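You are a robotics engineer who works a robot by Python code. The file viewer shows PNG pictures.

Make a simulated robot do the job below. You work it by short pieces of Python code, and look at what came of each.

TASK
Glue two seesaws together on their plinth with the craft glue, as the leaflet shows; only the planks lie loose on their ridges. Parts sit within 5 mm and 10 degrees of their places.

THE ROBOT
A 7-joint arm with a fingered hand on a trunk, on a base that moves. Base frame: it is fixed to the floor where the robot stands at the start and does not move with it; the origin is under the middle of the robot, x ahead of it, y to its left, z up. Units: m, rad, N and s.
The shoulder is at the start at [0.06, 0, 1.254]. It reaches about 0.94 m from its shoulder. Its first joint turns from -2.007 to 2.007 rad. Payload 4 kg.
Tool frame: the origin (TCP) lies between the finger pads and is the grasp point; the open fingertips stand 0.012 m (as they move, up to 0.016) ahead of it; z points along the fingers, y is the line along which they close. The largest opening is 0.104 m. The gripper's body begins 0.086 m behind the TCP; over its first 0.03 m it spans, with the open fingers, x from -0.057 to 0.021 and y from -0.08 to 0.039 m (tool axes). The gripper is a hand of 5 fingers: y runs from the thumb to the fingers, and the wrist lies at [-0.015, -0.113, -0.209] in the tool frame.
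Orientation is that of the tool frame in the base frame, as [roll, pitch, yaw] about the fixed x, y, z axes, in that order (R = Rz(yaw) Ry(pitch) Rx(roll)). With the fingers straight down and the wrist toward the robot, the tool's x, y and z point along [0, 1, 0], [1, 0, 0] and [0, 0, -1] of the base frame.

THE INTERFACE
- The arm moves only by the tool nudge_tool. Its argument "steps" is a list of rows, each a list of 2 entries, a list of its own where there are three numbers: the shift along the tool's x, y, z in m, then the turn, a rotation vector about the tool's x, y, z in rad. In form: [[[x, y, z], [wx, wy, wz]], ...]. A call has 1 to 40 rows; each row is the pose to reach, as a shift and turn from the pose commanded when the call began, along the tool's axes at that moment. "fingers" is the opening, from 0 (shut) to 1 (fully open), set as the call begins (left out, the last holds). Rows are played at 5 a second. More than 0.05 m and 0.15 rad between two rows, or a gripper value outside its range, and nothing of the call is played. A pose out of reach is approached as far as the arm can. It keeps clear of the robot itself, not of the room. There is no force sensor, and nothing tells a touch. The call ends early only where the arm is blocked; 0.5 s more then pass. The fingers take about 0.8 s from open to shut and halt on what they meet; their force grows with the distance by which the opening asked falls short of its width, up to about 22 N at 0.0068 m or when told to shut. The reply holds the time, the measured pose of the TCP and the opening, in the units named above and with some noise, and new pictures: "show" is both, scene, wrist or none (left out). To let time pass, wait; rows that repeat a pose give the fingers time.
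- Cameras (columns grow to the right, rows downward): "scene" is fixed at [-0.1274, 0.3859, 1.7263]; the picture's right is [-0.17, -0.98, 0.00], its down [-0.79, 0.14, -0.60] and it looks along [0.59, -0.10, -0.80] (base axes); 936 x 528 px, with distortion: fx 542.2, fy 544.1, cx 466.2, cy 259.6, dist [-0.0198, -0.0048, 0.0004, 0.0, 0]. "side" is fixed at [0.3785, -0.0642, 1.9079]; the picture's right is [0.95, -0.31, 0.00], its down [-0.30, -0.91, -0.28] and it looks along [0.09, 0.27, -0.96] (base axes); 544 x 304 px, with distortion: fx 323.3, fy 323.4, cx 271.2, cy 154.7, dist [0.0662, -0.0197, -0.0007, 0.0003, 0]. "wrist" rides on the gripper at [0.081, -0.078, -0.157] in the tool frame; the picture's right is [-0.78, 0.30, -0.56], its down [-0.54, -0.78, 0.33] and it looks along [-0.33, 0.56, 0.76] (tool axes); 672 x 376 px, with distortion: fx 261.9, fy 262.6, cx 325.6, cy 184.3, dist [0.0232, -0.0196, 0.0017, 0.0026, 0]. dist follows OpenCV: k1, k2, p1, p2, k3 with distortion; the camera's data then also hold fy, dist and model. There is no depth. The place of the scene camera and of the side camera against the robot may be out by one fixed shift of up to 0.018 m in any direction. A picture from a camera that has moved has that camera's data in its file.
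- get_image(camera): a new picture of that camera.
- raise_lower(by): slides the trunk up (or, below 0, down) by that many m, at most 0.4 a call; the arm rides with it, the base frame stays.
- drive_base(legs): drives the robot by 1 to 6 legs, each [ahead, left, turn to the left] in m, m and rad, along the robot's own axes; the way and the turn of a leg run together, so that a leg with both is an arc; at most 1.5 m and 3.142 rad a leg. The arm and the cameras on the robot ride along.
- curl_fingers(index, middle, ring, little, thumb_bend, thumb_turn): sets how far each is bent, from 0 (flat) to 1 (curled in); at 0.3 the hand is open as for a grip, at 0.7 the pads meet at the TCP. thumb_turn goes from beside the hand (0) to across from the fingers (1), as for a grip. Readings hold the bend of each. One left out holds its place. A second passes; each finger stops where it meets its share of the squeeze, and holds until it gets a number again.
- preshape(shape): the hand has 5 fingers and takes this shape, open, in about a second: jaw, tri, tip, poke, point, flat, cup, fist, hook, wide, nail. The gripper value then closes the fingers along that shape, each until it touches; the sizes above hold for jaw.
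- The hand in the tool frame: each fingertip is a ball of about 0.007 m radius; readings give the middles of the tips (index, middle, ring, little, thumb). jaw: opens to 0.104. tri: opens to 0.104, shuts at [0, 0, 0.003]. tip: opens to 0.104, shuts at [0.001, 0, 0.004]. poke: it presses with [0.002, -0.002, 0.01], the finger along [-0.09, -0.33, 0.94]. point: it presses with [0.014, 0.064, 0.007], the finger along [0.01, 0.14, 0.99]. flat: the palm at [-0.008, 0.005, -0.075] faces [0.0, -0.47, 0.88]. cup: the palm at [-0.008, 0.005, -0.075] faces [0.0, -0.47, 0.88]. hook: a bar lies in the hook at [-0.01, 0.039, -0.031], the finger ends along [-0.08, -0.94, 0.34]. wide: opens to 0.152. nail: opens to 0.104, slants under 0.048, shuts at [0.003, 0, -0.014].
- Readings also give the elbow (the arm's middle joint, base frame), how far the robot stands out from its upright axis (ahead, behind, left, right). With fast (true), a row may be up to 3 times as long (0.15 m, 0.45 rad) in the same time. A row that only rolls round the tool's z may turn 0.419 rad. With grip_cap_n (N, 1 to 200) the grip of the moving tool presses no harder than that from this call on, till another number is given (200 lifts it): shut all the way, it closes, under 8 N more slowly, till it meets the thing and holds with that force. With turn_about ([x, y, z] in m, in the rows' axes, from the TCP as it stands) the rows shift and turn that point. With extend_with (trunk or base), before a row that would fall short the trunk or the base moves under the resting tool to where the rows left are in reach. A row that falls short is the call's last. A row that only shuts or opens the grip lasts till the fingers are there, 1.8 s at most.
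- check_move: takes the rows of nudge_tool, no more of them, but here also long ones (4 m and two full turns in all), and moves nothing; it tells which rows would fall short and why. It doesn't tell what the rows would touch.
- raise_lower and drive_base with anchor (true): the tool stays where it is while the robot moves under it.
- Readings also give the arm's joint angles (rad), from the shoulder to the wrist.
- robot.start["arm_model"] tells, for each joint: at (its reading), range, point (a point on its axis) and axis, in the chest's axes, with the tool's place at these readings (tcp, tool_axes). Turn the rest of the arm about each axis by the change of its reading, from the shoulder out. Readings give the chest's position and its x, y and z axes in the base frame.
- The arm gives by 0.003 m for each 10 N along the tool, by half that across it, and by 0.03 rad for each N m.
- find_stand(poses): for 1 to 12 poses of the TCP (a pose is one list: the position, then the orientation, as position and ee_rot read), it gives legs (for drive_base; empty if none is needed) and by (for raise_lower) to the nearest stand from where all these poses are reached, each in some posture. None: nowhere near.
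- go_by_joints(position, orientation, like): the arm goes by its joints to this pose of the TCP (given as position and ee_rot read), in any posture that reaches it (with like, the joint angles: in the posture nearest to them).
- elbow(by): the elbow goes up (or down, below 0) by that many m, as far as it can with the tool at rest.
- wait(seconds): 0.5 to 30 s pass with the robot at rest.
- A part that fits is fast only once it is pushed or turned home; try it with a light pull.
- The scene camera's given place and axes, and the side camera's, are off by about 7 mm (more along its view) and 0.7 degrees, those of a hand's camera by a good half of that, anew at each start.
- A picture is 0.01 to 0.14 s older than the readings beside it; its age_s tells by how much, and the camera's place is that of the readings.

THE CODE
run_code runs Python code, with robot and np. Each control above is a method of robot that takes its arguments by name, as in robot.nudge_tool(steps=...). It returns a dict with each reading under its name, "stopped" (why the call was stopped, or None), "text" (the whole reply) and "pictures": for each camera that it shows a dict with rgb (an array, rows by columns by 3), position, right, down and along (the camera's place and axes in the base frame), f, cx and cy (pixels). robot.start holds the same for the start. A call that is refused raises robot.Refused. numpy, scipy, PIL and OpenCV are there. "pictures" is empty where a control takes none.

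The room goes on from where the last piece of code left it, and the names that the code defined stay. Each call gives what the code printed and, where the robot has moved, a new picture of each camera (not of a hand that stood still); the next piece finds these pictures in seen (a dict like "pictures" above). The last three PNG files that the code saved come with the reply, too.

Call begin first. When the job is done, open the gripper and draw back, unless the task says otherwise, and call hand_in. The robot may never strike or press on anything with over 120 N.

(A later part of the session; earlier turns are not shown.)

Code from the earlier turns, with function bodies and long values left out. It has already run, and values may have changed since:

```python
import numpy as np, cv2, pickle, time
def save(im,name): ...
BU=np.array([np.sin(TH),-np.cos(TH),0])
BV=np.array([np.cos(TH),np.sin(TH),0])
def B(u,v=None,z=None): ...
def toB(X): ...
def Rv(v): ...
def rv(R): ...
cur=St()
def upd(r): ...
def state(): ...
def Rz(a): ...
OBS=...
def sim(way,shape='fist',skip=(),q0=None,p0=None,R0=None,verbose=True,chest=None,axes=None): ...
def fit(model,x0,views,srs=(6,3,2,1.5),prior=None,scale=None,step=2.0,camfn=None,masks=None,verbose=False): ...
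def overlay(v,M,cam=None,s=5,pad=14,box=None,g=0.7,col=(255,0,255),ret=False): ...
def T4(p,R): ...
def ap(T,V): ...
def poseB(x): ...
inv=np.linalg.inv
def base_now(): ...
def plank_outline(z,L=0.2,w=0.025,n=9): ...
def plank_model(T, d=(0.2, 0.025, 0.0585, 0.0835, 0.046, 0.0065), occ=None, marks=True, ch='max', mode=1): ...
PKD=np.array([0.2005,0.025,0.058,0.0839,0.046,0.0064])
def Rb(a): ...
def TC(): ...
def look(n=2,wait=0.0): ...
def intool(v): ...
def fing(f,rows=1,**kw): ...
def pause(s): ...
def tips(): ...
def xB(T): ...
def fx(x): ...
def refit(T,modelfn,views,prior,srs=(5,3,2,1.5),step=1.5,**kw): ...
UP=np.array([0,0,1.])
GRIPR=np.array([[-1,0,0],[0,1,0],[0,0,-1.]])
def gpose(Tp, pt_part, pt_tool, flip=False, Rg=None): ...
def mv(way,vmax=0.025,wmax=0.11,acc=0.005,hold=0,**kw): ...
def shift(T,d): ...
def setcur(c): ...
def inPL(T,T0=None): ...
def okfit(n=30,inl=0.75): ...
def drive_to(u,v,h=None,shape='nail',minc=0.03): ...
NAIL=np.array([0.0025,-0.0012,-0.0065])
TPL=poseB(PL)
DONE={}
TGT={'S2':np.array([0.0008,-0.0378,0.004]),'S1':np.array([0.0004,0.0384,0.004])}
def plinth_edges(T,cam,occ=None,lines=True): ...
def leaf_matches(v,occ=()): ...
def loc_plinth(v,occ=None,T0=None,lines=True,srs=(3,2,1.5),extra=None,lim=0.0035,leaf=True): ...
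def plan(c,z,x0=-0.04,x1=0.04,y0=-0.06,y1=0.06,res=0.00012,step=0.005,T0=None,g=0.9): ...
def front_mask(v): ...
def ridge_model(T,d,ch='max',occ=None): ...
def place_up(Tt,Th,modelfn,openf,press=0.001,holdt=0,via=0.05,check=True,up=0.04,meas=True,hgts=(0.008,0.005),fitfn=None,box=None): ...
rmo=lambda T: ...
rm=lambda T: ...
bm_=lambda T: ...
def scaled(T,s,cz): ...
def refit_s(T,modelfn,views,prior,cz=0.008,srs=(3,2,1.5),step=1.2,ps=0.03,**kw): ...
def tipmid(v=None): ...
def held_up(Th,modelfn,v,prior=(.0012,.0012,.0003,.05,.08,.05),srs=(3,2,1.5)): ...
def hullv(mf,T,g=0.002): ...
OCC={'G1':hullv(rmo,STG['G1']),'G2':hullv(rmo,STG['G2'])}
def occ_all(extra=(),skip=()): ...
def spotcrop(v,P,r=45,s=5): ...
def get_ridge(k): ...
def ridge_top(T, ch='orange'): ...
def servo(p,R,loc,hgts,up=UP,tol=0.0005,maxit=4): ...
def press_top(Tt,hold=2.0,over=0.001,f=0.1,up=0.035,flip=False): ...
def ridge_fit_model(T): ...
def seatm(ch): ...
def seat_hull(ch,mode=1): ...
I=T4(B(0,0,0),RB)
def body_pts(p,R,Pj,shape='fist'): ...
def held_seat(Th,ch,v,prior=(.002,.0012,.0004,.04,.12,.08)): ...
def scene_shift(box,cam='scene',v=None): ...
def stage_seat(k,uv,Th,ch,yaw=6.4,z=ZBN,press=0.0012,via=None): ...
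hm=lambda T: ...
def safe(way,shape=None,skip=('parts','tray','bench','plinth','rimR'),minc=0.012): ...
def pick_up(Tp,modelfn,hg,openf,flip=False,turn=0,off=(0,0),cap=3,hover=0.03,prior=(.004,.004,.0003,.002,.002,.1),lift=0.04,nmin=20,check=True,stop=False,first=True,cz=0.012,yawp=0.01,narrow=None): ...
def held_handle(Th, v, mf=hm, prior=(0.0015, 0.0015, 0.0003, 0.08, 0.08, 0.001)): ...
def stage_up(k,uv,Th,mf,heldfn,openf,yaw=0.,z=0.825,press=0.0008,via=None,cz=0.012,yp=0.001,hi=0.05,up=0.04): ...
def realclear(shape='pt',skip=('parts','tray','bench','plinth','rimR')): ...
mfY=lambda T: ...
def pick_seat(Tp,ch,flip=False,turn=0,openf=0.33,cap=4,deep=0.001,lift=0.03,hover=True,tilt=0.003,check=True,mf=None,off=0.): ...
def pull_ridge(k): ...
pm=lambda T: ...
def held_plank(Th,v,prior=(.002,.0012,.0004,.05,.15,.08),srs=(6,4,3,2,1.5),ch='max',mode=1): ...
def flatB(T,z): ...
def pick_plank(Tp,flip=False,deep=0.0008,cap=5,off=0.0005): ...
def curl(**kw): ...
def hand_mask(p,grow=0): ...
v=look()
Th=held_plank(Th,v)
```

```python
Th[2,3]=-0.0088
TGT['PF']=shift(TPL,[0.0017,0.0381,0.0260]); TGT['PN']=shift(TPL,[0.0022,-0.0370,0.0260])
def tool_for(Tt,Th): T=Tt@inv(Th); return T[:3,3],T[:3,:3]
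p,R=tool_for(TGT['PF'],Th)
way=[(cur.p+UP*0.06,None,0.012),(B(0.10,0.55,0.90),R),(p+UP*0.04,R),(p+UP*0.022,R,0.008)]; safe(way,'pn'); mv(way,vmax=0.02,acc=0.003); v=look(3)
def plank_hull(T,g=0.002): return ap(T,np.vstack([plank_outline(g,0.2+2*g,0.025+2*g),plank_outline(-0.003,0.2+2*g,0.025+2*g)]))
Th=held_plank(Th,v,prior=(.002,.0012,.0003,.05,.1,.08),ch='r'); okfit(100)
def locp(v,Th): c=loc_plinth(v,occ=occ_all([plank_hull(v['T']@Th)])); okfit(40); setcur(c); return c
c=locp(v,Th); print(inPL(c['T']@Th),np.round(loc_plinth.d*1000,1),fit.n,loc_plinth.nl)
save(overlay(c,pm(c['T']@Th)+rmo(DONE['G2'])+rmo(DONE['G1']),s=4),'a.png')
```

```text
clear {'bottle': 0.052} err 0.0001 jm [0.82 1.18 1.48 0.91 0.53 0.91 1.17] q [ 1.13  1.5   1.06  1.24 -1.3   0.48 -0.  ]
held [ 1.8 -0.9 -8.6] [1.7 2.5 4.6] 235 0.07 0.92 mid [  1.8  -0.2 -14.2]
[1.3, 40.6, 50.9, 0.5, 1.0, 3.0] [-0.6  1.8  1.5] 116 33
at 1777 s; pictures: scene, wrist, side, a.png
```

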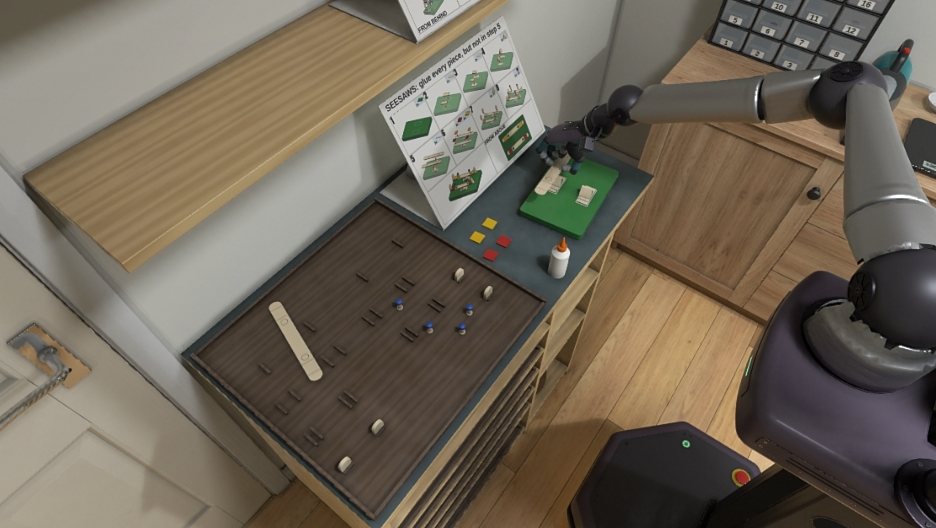

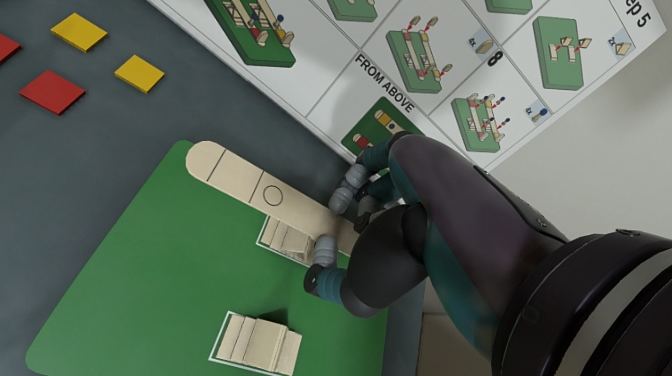

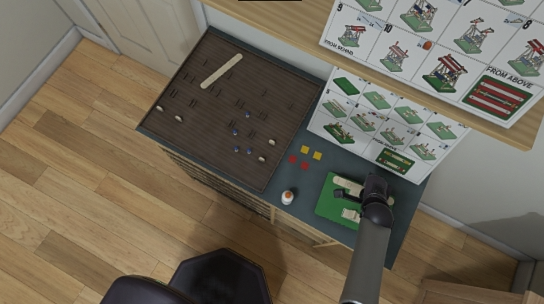

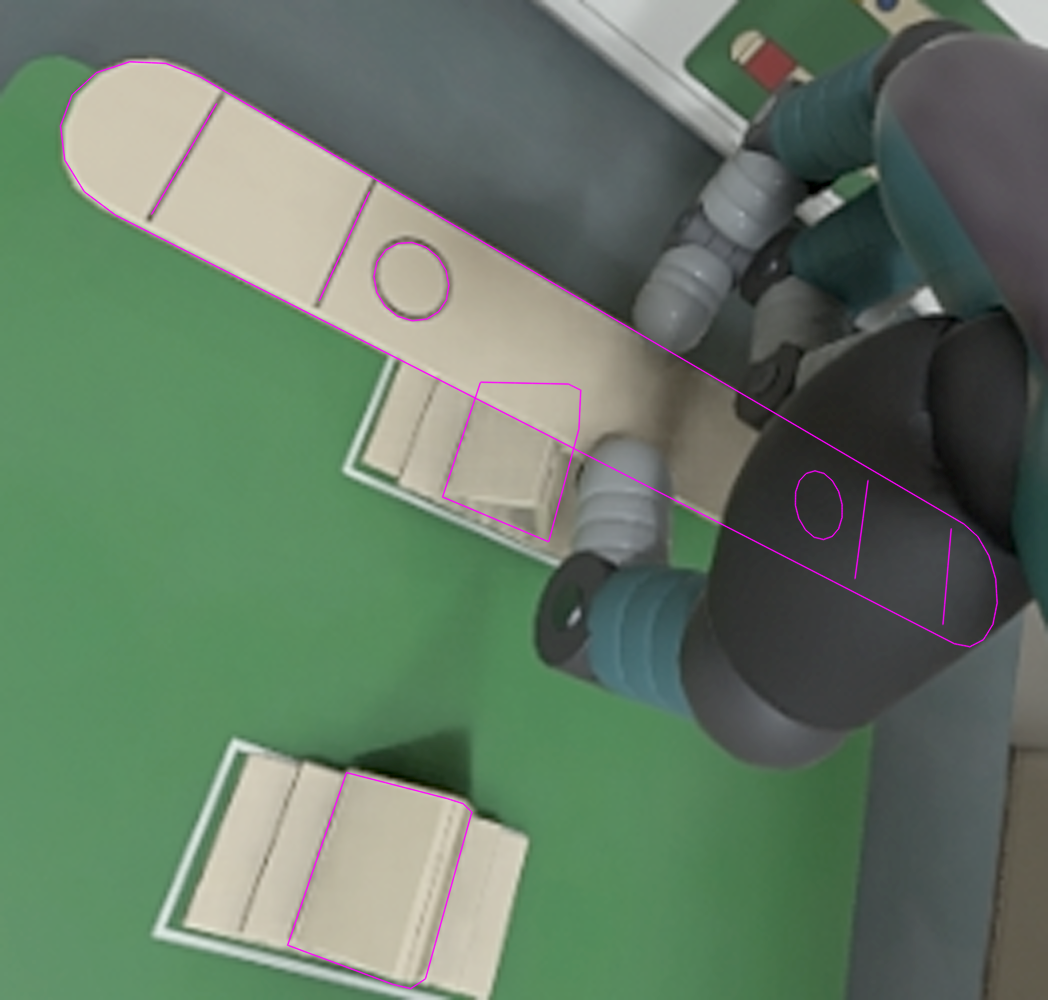

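```python
def lay_plank(Tt,Th,hs=(0.012,0.007,0.0045),final=-0.0005):
    z0=Th[2,3]
    def meas():
        nonlocal Th
        v=look(); Th[2,3]=z0; Th=held_plank(Th,v,prior=(.001,.001,.0001,.02,.06,.04),srs=(4,2.5,1.5),ch='r'); okfit(100); c=locp(v,Th); print('   plank',inPL(c['T']@Th)); return c
    for h in hs:
        p,R=tool_for(shift(Tt,[0,0,h]),Th); mv([(p,R,0.006)]); c=meas()
    for k in range(3):
        e=(inv(Tt)@c['T']@Th)[:3,3]
        if abs(e[0])<0.0005 and abs(e[1])<0.0008: break
        p,R=tool_for(shift(Tt,[0.2*e[0],0.2*e[1],max(e[2]-0.0004,0.0025)]),Th); mv([(p,R,0.004)]); c=meas()
    p,R=tool_for(shift(Tt,[0,0,final]),Th); mv([(p,R,0.003)],hold=1); c=meas()
    return Th,c
Th,c=lay_plank(TGT['PF'],Th)
save(overlay(c,pm(c['T']@Th)+rmo(DONE['G2']),s=5),'a.png')
```

```text
held [ 1.8 -0.9 -8.6] [1.7 2.5 4.6] 235 0.06 0.93 mid [  1.8  -0.2 -14.2]
   plank [1.5, 38.1, 38.0, 0.3, 0.1, 0.0]
held [ 1.8 -0.9 -8.6] [1.8 2.5 4.5] 237 0.06 0.93 mid [  1.8  -0.2 -14.2]
   plank [1.8, 38.3, 33.2, -0.1, 0.1, 0.0]
held [ 1.8 -0.9 -8.6] [1.8 2.5 4.5] 237 0.05 0.93 mid [  1.8  -0.2 -14.2]
   plank [2.0, 37.7, 29.7, -0.1, 0.2, 0.0]
held [ 1.8 -0.9 -8.6] [2.2 3.3 4.7] 236 0.08 0.92 mid [  2.   -1.  -14.1]
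   plank [1.9, 37.8, 27.0, 0.1, 0.3, 0.8]
at 1780 s; pictures: scene, wrist, side, a.png
```

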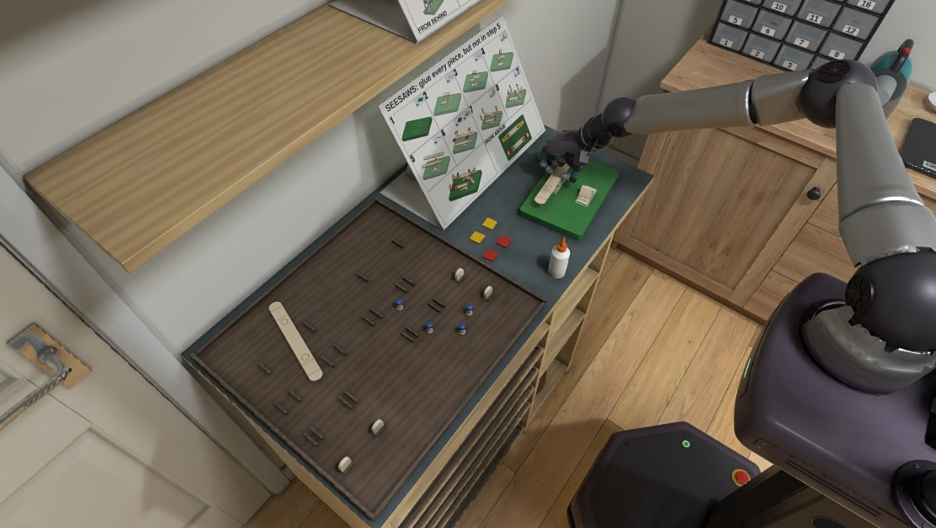

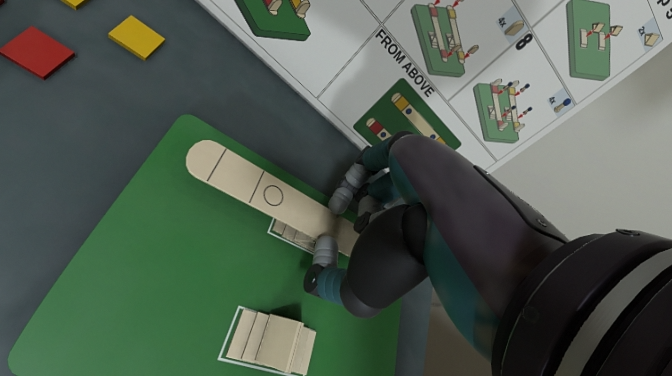

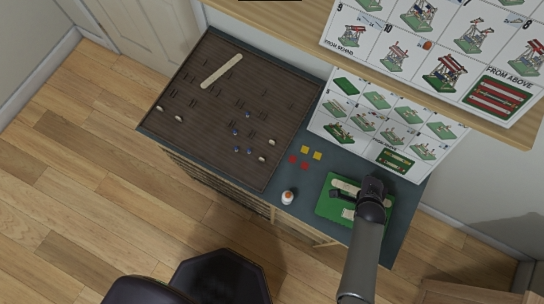

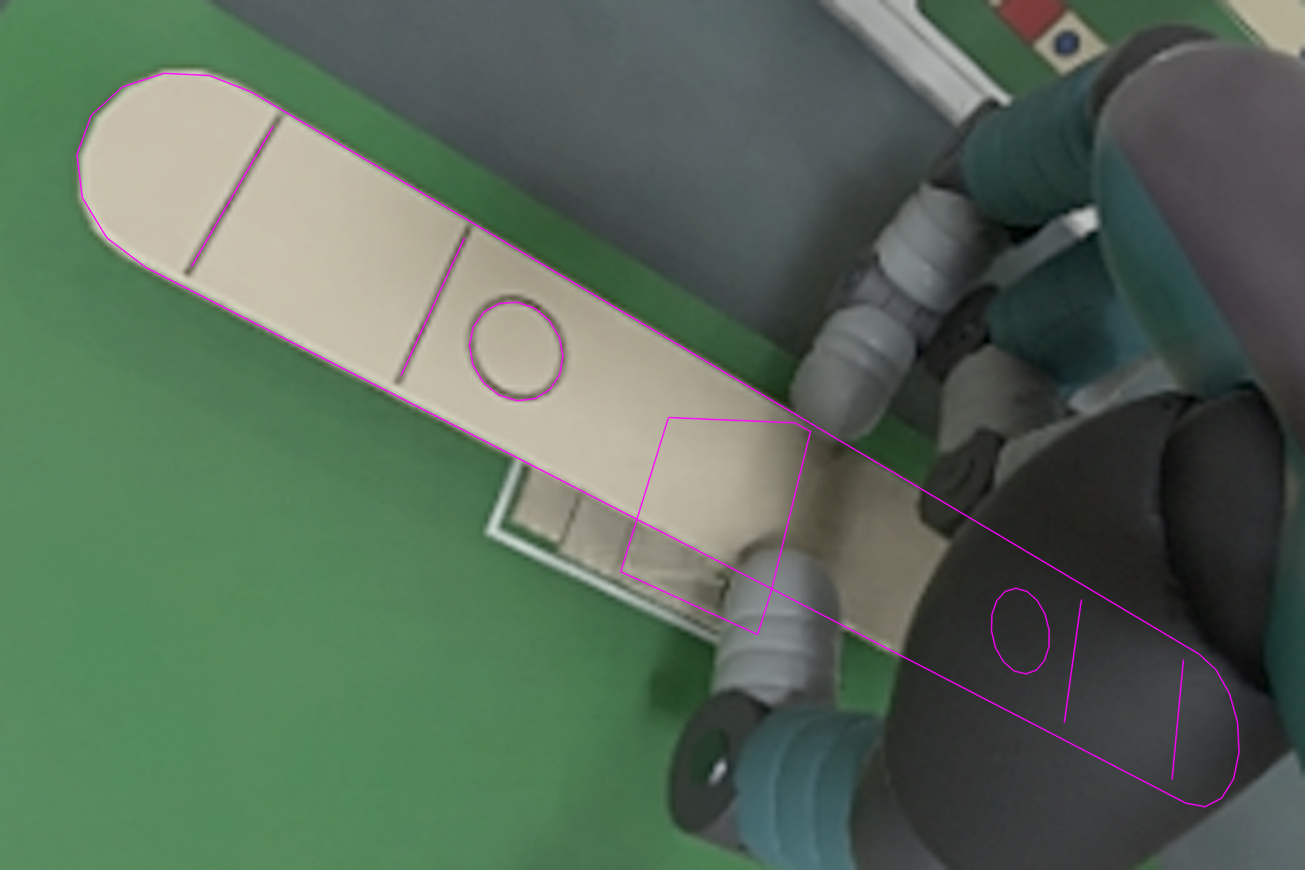

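```python
pmr=lambda T:plank_model(T,PKD,ch='r')
curl(ring=0.62); v=look(); Th=held_plank(Th,v,prior=(.001,.001,.0001,.02,.06,.04),ch='r'); c=locp(v,Th); print(inPL(c['T']@Th))
mv([(cur.p-UP*0.0005,None,0.003)],hold=1); v=look(); Th=held_plank(Th,v,prior=(.001,.001,.0001,.02,.06,.04),ch='r'); c=locp(v,Th); print(inPL(c['T']@Th),tips())
```

```text
held [ 1.8 -0.7 -8.6] [3.2 9.3 4.6] 233 0.07 0.94 mid [  2.2  -0.2 -13.9]
[1.6, 38.0, 26.6, -0.2, 1.4, 6.6]
held [ 1.8 -0.7 -8.6] [3.3 9.3 4.5] 233 0.07 0.94 mid [  2.2  -0.2 -13.9]
[1.6, 38.0, 26.5, -0.2, 1.5, 6.6] [[2.7, 17.9, -11.7], [1.7, -18.3, -16.1]]
at 1781 s; pictures: scene, wrist, side
```

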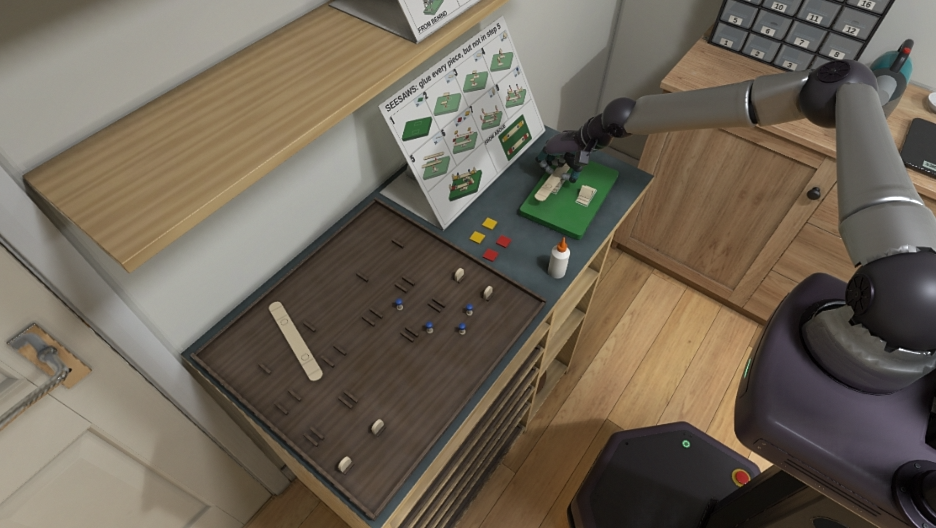

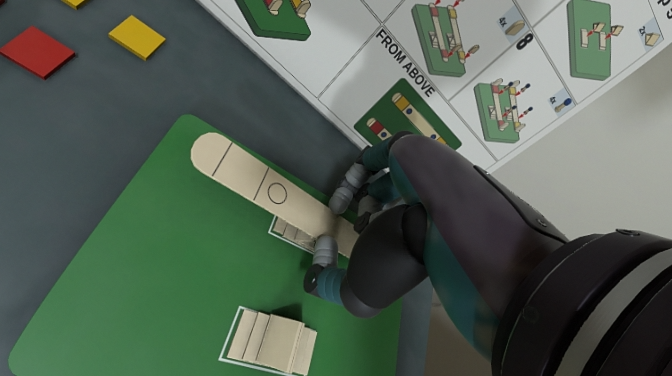

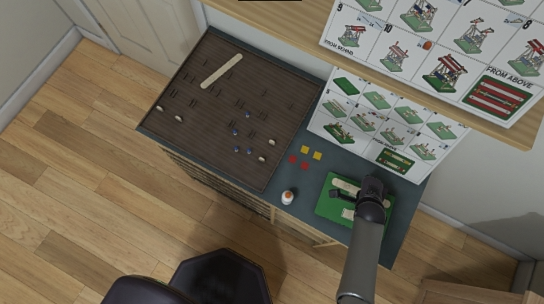

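```python
def ppose(k,th,x=None):
    # plank pose for a tilt th (rad; + = right end down), rolling over the edges of the ridge's flat top
    T0=PK0[k]; s=np.sign(th); piv=np.array([PIV[k]+s*0.0015,0,-0.002])
    return T0@T4(piv,np.eye(3))@T4([0,0,0],Rv([0,th,0]))@T4(-piv,np.eye(3))
fing(0.33); pause(1); vb=look(); mv([(cur.p+UP*0.035,None,0.008)]); v=look(3)
c=loc_plinth(v,occ=occ_all([plank_hull(TGT['PF'],0.012)]))
best=None
for th in(0,0.12,0.24,-0.12,-0.24):
    try:
        T=refit(TGT['PF']@T4([0,0,0],Rv([0,th,0])),pmr,[c],[.002,.002,.0005,.02,.1,.05],srs=(8,5,3,2,1.5)); sc_=fit.n*fit.inl
        if best is None or sc_>best[0]: best=(sc_,T)
    except Exception as e: pass
print(best[0],inPL(best[1])); T=best[1]
save(overlay(c,pm(T)+rmo(DONE['G2']),s=5),'a.png')
```

```text
241.0 [2.2, 37.3, 26.4, 3.1, 1.6, 0.5]
at 1786 s; pictures: scene, wrist, side, a.png
```

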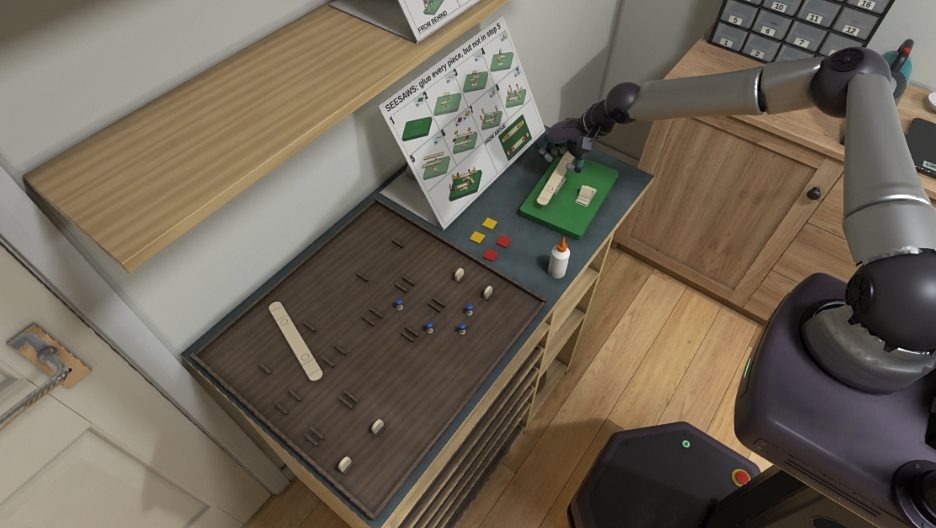

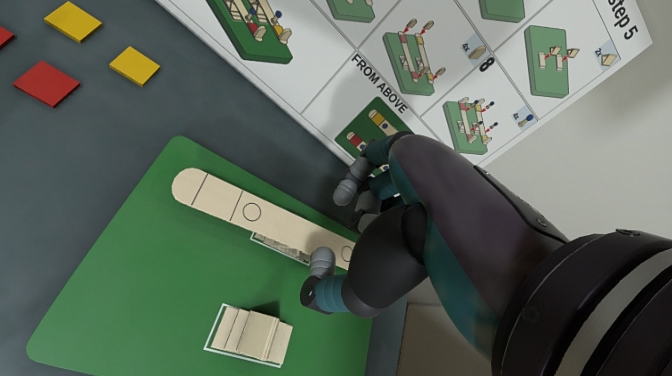

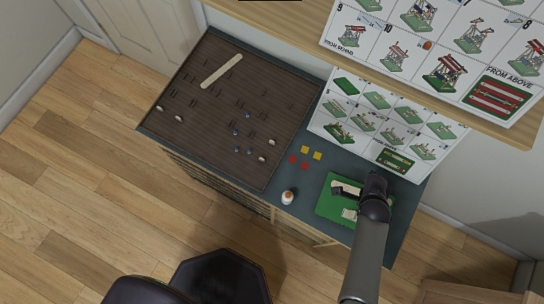

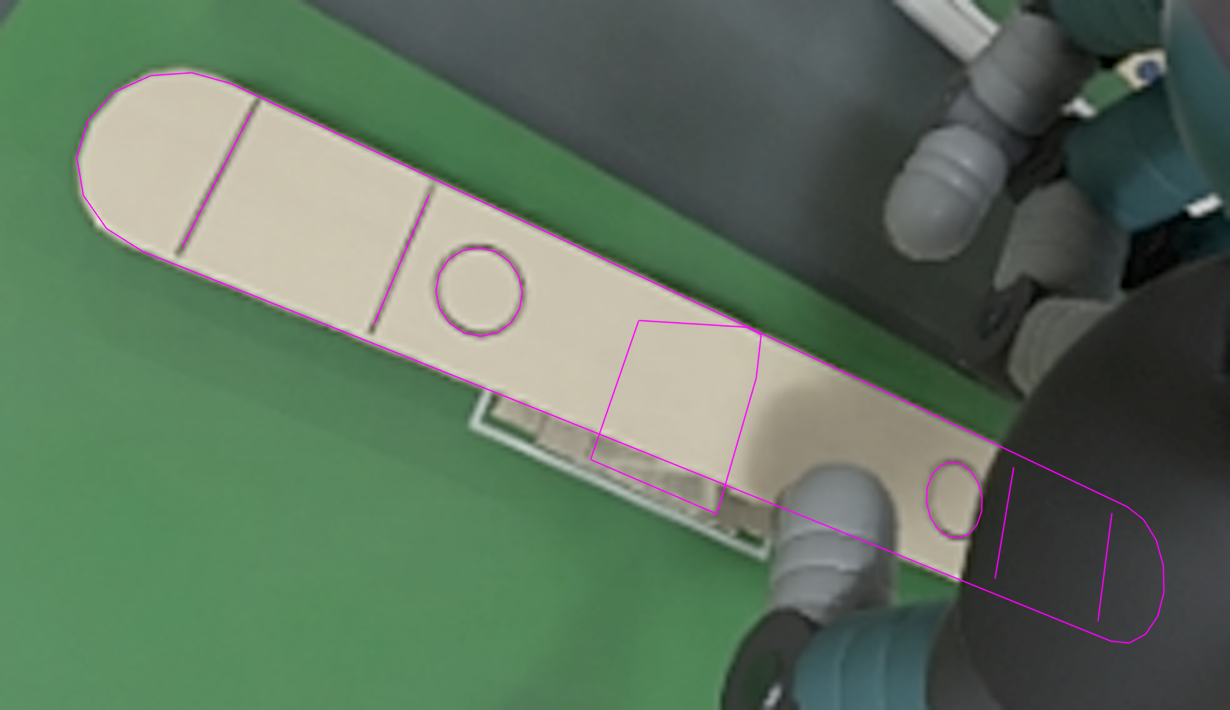

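```python
PK={'F':T}; OCC['PF']=plank_hull(T,0.003)
OBS['seesaws']=((0.481,0.511,0.865),(0.102,0.055,0.006),Rz(6.4))
way=[(cur.p+UP*0.07,None),(B(0.25,0.52,1.0),Rb(100))]; safe(way); mv(way)
TP2=poseB([-0.179,0.707,0.830,1.2693]); p2,R2=gpose(TP2,[0,0,-0.002],NAIL); pn,Rn=gpose(TGT['PN'],[0,0,-0.002],NAIL)
u0,v0,h0=base_now()
for uv in((0.10,0.05),(0.15,0.04),(0.18,0.03)):
    d=B(uv[0]-u0,uv[1]-v0,0); ch=np.array(cur.r['chest position'])+d; print(uv)
    c_,e,jm,q=sim([(B(-0.1,0.66,0.93),Rb(73)),(B(-0.1625,0.7335,0.84),Rb(73))],'pn',skip=('parts','tray','bench','plinth','seesaws'),p0=cur.p+d,chest=ch)
    c_,e,jm,q=sim([(p2+UP*0.03,R2),(p2,R2)],'pn',skip=('parts','tray','bench','plinth','seesaws'),p0=B(-0.1625,0.7335,0.84),R0=Rb(73),q0=q,chest=ch)
    c_,e,jm,q=sim([(p2+UP*0.07,R2),(B(0.10,0.56,0.91),Rn),(B(0.40,0.54,0.91),Rn),(pn,Rn)],'pn',skip=('parts','tray','bench','plinth','seesaws'),p0=p2,R0=R2,q0=q,chest=ch)
```

```text
clear {'seesaws': 0.052} err 0.0 jm [0.82 1.32 1.47 0.9  1.27 1.43 2.2 ] q [ 0.9   1.04  1.02  1.75 -1.59  0.45  0.8 ]
(0.1, 0.05)
clear {'shelf': 0.067} err 0.0001 jm [1.12 1.15 1.56 0.86 0.86 0.91 1.12] q [-0.06  1.56  0.94  1.05 -1.97  1.01  1.73]
clear {} err 0.0002 jm [1.73 0.9  1.21 0.87 0.85 1.09 1.36] q [ 0.19  1.81  1.36  0.9  -1.17  0.73 -0.78]
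clear {'shelf': 0.073, 'bottle': 0.05, 'rimR': 0.08} err 0.0001 jm [0.69 0.94 1.2  0.56 0.48 1.22 1.57] q [ 1.23  1.14  0.27  1.52 -2.2  -0.45  1.04]
(0.15, 0.04)
clear {'shelf': 0.075} err 0.0 jm [1.12 1.1  1.55 0.81 0.89 0.87 1.15] q [-0.2   1.61  0.96  0.85 -1.9   1.02  1.64]
clear {} err 0.0001 jm [1.8  0.87 1.13 0.69 0.92 1.07 1.44] q [ 0.03  1.84  1.44  0.73 -1.19  0.76 -0.79]
clear {'shelf': 0.077, 'bottle': 0.05, 'rimR': 0.08} err 0.0002 jm [0.67 0.91 1.14 0.59 0.49 1.15 1.49] q [ 1.28  1.13  0.42  1.65 -2.17 -0.28  0.98]
(0.18, 0.03)
clear {} err 0.0001 jm [1.12 1.05 1.55 0.63 0.91 0.86 1.18] q [-0.31  1.66  0.98  0.66 -1.85  1.02  1.55]
clear {} err 0.0002 jm [1.7  0.85 1.05 0.52 0.97 1.07 1.52] q [-0.09  1.85  1.51  0.55 -1.19  0.8  -0.84]
clear {'bottle': 0.05, 'rimR': 0.08} err 0.0002 jm [0.65 0.89 1.07 0.58 0.51 1.1  1.46] q [ 1.31  1.15  0.51  1.72 -2.16 -0.17  0.94]
at 1791 s; pictures: scene, wrist, side
```

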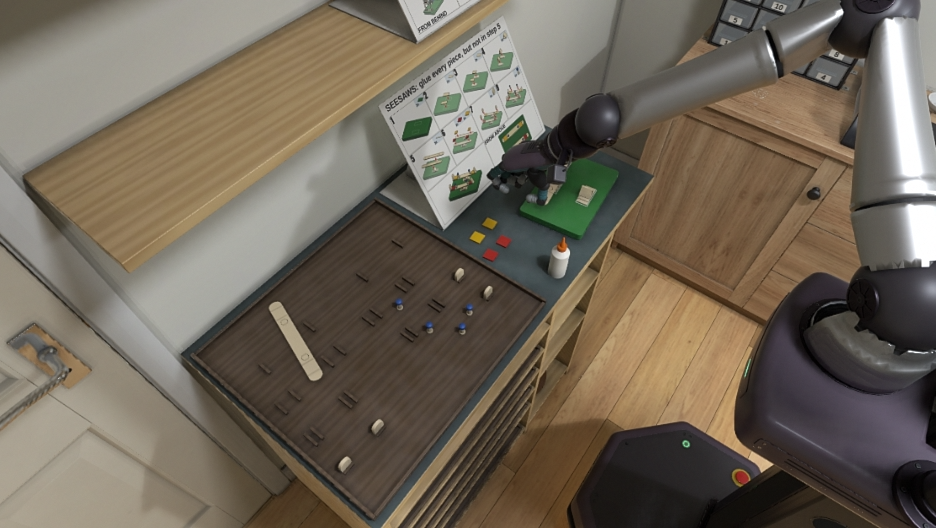

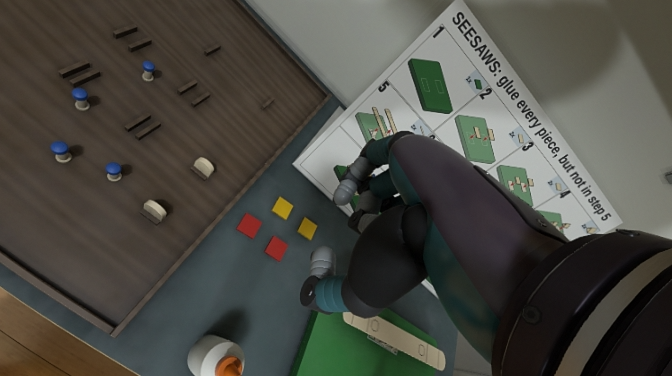

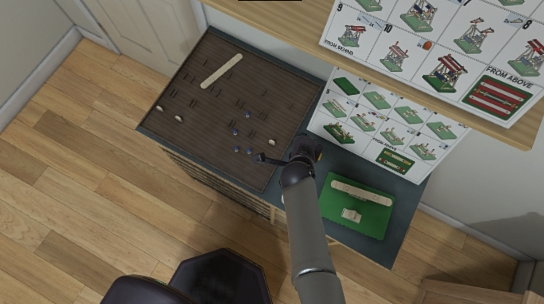

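```python
way=[(B(0.15,0.50,0.99),Rb(85))]; safe(way); mv(way)
drive_to(0.13,0.045,shape='pn'); print(base_now())
upd(robot.preshape(shape='tip')); fing(0.04)
TP2=poseB([-0.1625,0.7335,0.830,1.2693]); RgA=Rz(-90)@GRIPR
PAD=[0.0008,-0.0008,0.0118]
p,R=gpose(TP2,[0,0,0],PAD,False,RgA); print(toB(R[:,1]))
way=[(B(-0.10,0.66,0.93),R),(p+UP*0.05,R)]; safe(way); mv(way); v=look(3); print(realclear(),tips())
TP2=flatB(refit(TP2,pm,[v],[.005,.005,.0003,.003,.003,.05]),0.830); print(fx(xB(TP2)),fit.n,fit.inl); okfit(100)
p,R=gpose(TP2,[0,0,0],PAD,False,RgA)
mv([(p+UP*0.006,R,0.008)]); look(); mv([(p-UP*0.0015,R,0.003)],hold=1); v=look(); print(np.round((cur.p-p)@R*1000,1),tips())
d=-TP2[:3,0]*0.012+TP2[:3,1]*0.003
mv([(p-UP*0.0015+d,R,0.004)]); v=look(); T2=refit(T4(TP2[:3,3]+d,TP2[:3,:3]),pm,[v],[.01,.01,.0003,.003,.003,.1],srs=(12,8,5,3,2)); print(fx(xB(T2)),fit.n,fit.inl,tips()); save(overlay(v,pm(T2),s=3),'a.png')
```

```text
clear {} err 0.0001 jm [1.1  1.34 1.54 0.8  0.92 1.24 1.44] q [ 0.65  1.04  1.03  1.86 -1.94  0.76  1.56]
base [0.135 0.047 0.766]
(np.float64(0.1354867930392095), np.float64(0.0469881784276686), 0.766)
[0.2969 0.9549 0.    ]
clear {'shelf': 0.08} err 0.0 jm [1.36 1.21 1.52 0.81 0.88 0.87 1.13] q [-0.11  1.5   1.    1.   -1.89  1.08  1.65]
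{'shelf': 0.079} [[1.7, 8.9, 4.2], [-0.5, -9.6, 2.8]]
[-0.1615, 0.7349, 0.83, 72.6, 0.0, 0.0] 368 0.9864130434782609
[ 0.1 -0.3  0.1] [[0.8, 8.5, 3.2], [-0.5, -9.6, 2.8]]
[-0.1652, 0.7308, 0.8295, 72.6, -0.1, 0.3] 342 0.9707602339181286 [[0.8, 10.5, 3.4], [-0.5, -9.6, 2.8]]
at 1807 s; pictures: scene, wrist, side, a.png
```

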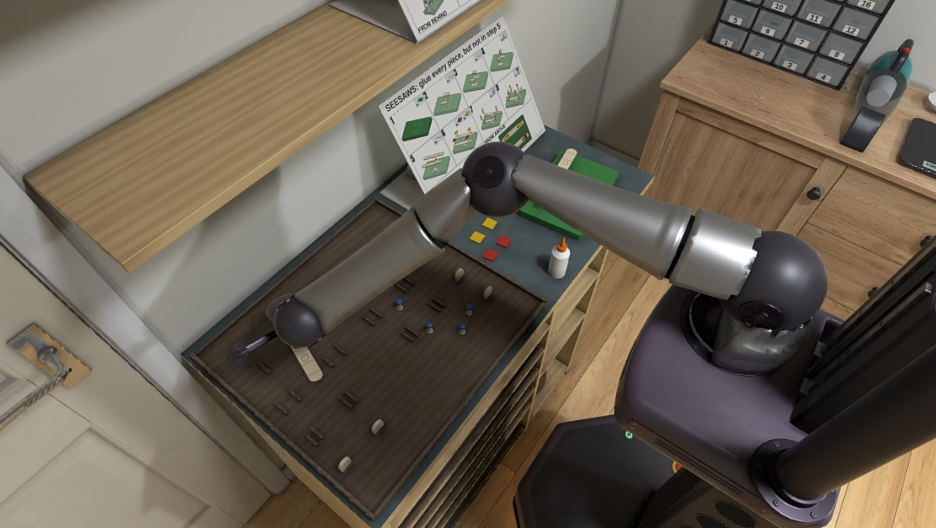

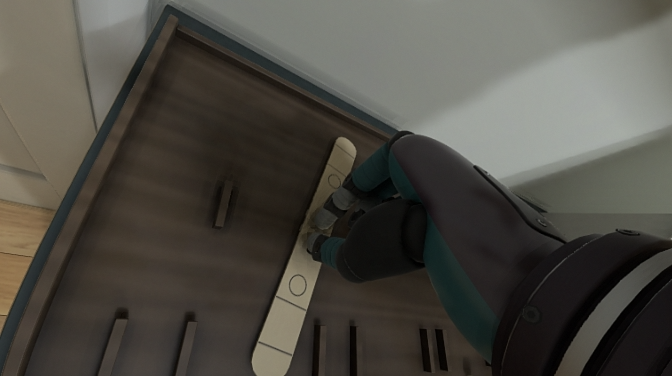

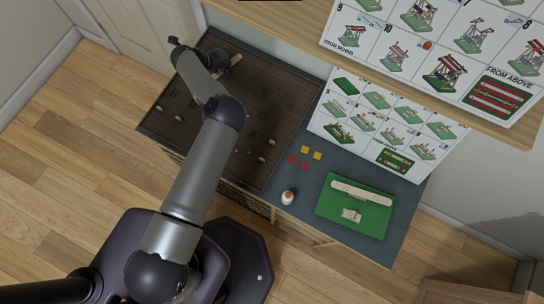

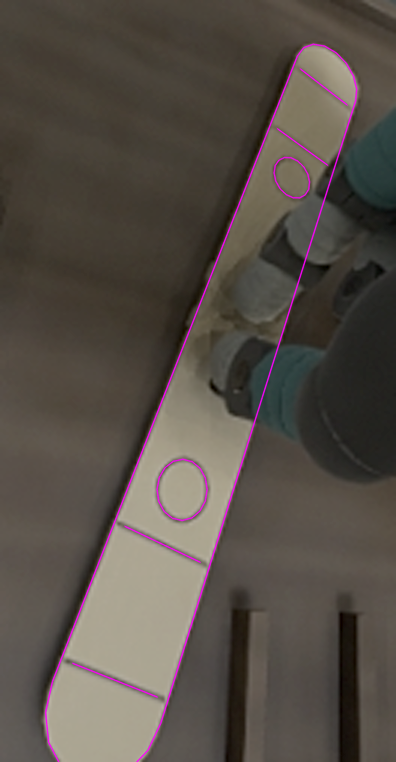

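```python
T00=TP2; TP2=flatB(T2,0.830)
for k in range(3):
    mv([(cur.p+UP*0.007,None,0.006)])
    p,R=gpose(TP2,[0.010,0.0,0],PAD,False,RgA); mv([(p+UP*0.005,R,0.012)]); look(); mv([(p-UP*0.0018,R,0.003)],hold=1)
    d=-TP2[:3,0]*0.024+TP2[:3,1]*0.005
    mv([(cur.p+d,R,0.006)]); mv([(cur.p+UP*0.006,None,0.006)]); v=look(); best=None
    for s in(0.1,0.4,0.7,1.0):
        try:
            T2=refit(T4(TP2[:3,3]+s*d,TP2[:3,:3]),pm,[v],[.01,.01,.0003,.003,.003,.1],srs=(8,5,3,2)); sc_=fit.n*fit.inl
            if best is None or sc_>best[0]: best=(sc_,T2)
        except Exception: pass
    TP2=flatB(best[1],0.830); print(fx(xB(TP2)),best[0]); assert best[0]>200
    if xB(TP2)[1]<0.711: break
save(overlay(v,pm(TP2),s=3),'a.png')
```

```text
[-0.168, 0.7279, 0.83, 70.7, 0.0, 0.0] 320.0
[-0.1678, 0.7266, 0.83, 70.2, 0.0, 0.0] 318.0
[-0.1692, 0.725, 0.83, 70.2, 0.0, 0.0] 314.0
at 1823 s; pictures: scene, wrist, side, a.png
```

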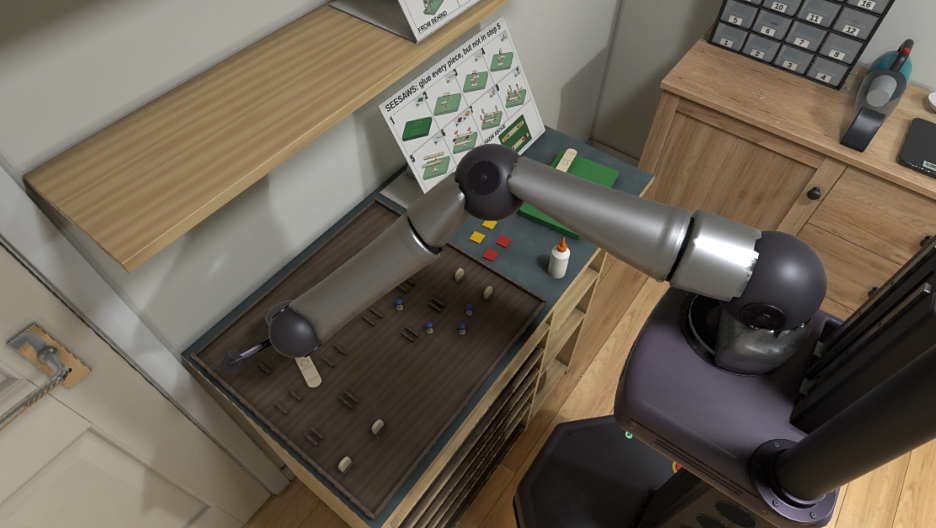

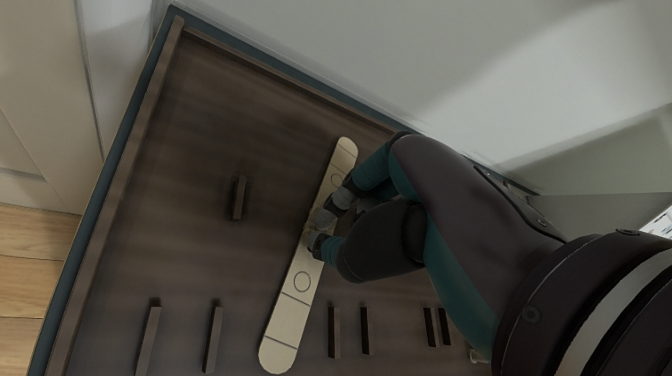

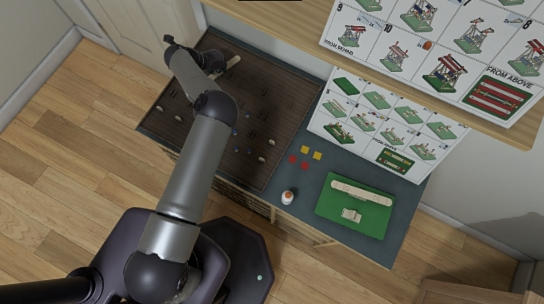

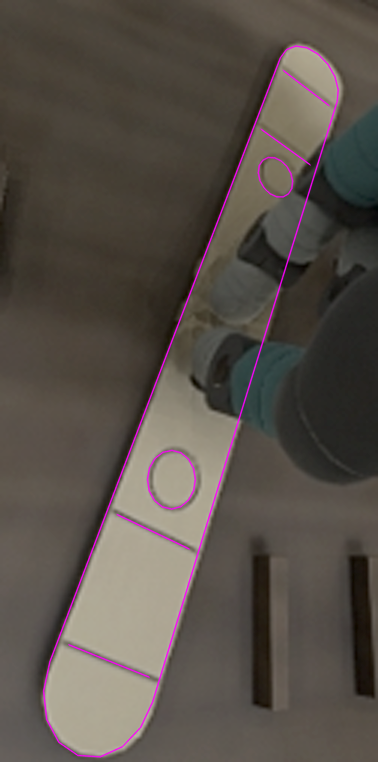

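```python
mv([(cur.p+UP*0.05,None)]); upd(robot.preshape(shape='nail')); fing(0.32)
p,R=gpose(TP2,[0,0,-0.002],NAIL)
way=[(p+UP*0.06-TP2[:3,1]*0.035+TP2[:3,0]*0.03,R)]; safe(way); mv(way); v=look(3); print(realclear('pn'))
TP2=flatB(refit(TP2,pm,[v],[.005,.005,.0003,.003,.003,.05]),0.830); print(fx(xB(TP2)),fit.n,fit.inl); okfit(100)
save(plan(v,0.833,-0.25,-0.10,0.66,0.78,res=0.00015,step=0.01,T0=I,g=0.55),'a.png'); state()
```

```text
clear {'shelf': 0.071} err 0.0002 jm [1.73 0.95 1.12 0.78 0.89 0.96 1.35] q [ 0.2   1.76  1.45  0.81 -1.17  0.84 -0.79]
{'shelf': 0.077, 'wall': 0.081}
[-0.1678, 0.7242, 0.83, 70.0, 0.0, 0.0] 340 0.9911764705882353
t 1832.2 tcpB [-0.127   0.7446  0.8824] rpy [-179.9    0.1 -156.5] w 0.0342 q [ 0.19  1.74  1.43  0.82 -1.15  0.84 -0.79] elbowB [0.193 0.448 1.172] chest z 1.2277
at 1832 s; pictures: scene, wrist, side, a.png
```

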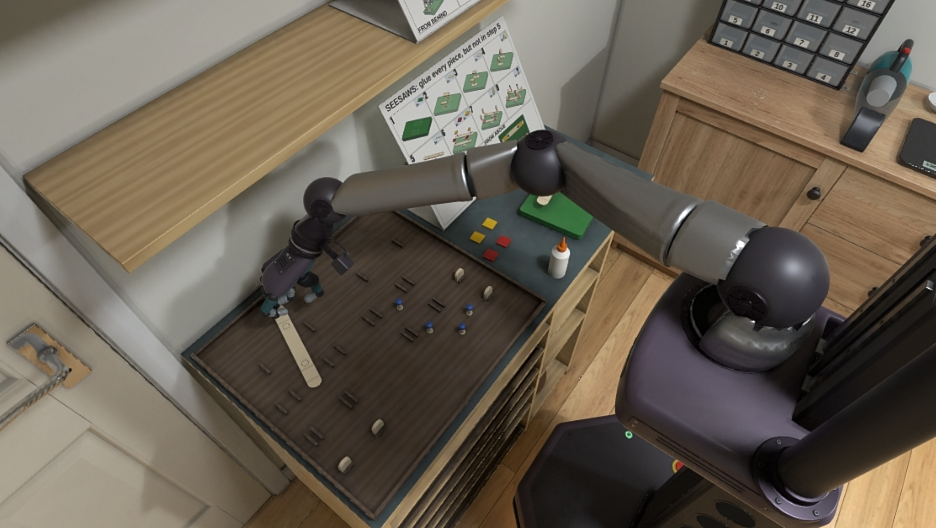

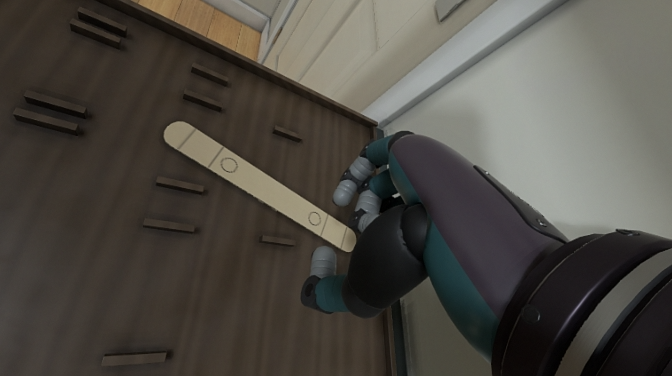

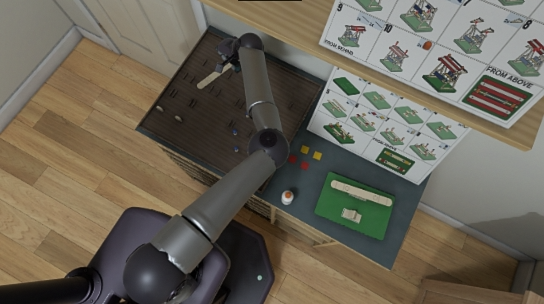

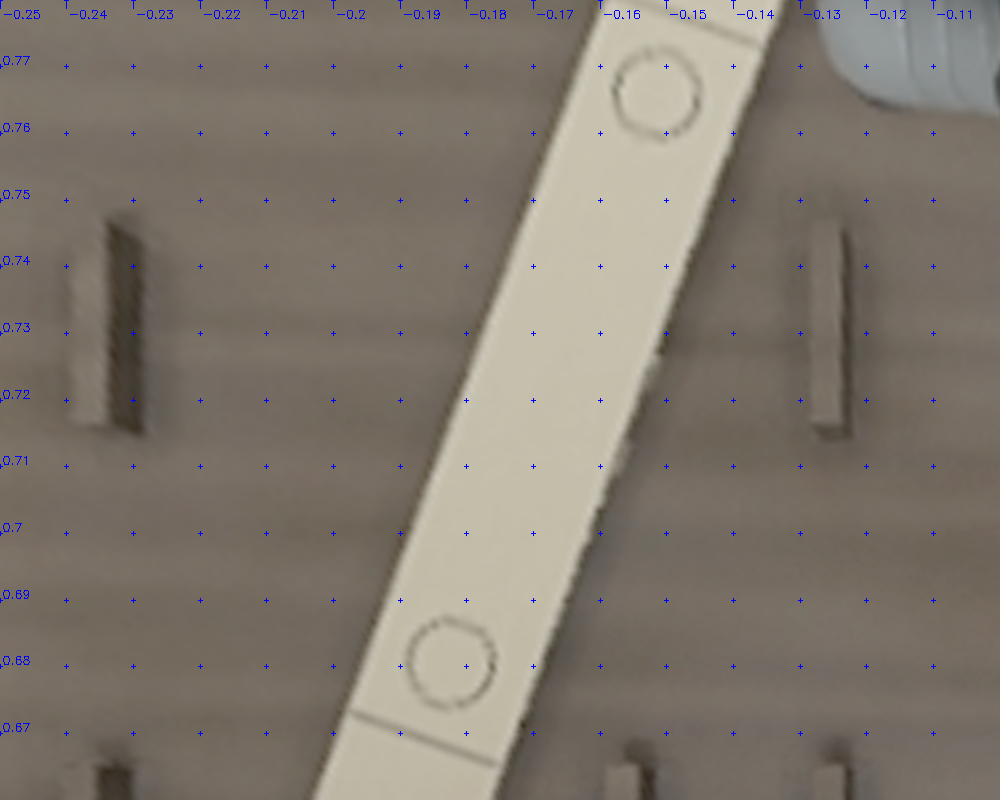

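```python
Th0=pick_plank(TP2,off=0.0015); Th0[2,3]=-0.0092
fing(0,grip_cap_n=5); vb=look(); print(cur.w,tips()); Th=held_plank(Th0,vb)
mv([(cur.p+UP*0.004,None,0.003)]); v=look(); Th=held_plank(Th,v); print(tips())
for c_ in(0.62,0.55,0.525,0.512):
    curl(ring=c_); v=look(); print(c_,np.round(np.array(cur.r['fingertips'])[[0,2,4]]*1000,1).tolist()); Th=held_plank(Th,v)
    if cur.r['fingertips'][2][2]>-0.0175: break
mv([(cur.p+UP*0.01,None,0.004)]); v=look(); Th=held_plank(Th,v)
save(overlay(v,pm(Th),cam=intool(v),s=4),'a.png')
```

```text
clear {} err 0.0001 jm [1.78 0.91 1.14 0.75 1.69 1.18 2.22] q [ 0.11  1.79  1.4   0.78 -1.17  0.76 -0.75]
hover [-0.1686, 0.7244, 0.83, 69.8, 0.0, 0.0] 255
low [ 0.6  0.9 -6.1]
down [ 0.5  0.7 -0.4] plank in tool [ 3.7 -2.1 -8.2] [[1.5, 23.9, -14.8], [1.7, -24.9, -16.1]]
0.0177 [[3.5, 16.0, -13.1], [2.6, -19.0, -14.3]]
held [ 4.4 -2.7 -8.6] [-0.   0.1 -2.1] 260 0.06 0.95 mid [  3.   -1.5 -13.7]
held [ 4.2 -3.2 -8.1] [ 0.4 -2.3 -0.3] 256 0.06 0.95 mid [  2.2  -2.3 -13.3]
[[2.7, 14.9, -12.5], [1.6, -19.6, -14.1]]
0.62 [[2.7, 14.9, -12.5], [-26.0, -6.4, -57.4], [3.7, -19.7, -14.4]]
held [ 4.3 -3.  -7.9] [ 0.1 -2.5 -1.2] 255 0.06 0.96 mid [  3.2  -2.4 -13.4]
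0.55 [[2.7, 14.9, -12.5], [-26.3, -7.3, -52.2], [3.7, -19.7, -14.4]]
held [ 4.3 -2.9 -7.8] [ 0.2 -2.4 -1.2] 255 0.07 0.98 mid [  3.2  -2.4 -13.4]
0.525 [[2.7, 14.9, -12.5], [-27.3, -6.5, -45.2], [3.7, -19.7, -14.4]]
held [ 4.3 -2.9 -7.7] [ 0.2 -2.5 -1.2] 255 0.08 0.98 mid [  3.2  -2.4 -13.4]
0.512 [[2.7, 14.9, -12.5], [-25.8, -3.8, -40.4], [3.7, -19.7, -14.4]]
held [ 4.3 -2.9 -7.7] [ 0.2 -2.5 -1.2] 255 0.07 0.97 mid [  3.2  -2.4 -13.4]
held [ 4.3 -3.  -7.7] [ 1.2 -2.5 -1.1] 257 0.08 0.96 mid [  3.2  -2.4 -13.4]
at 1844 s; pictures: scene, wrist, side, a.png
```

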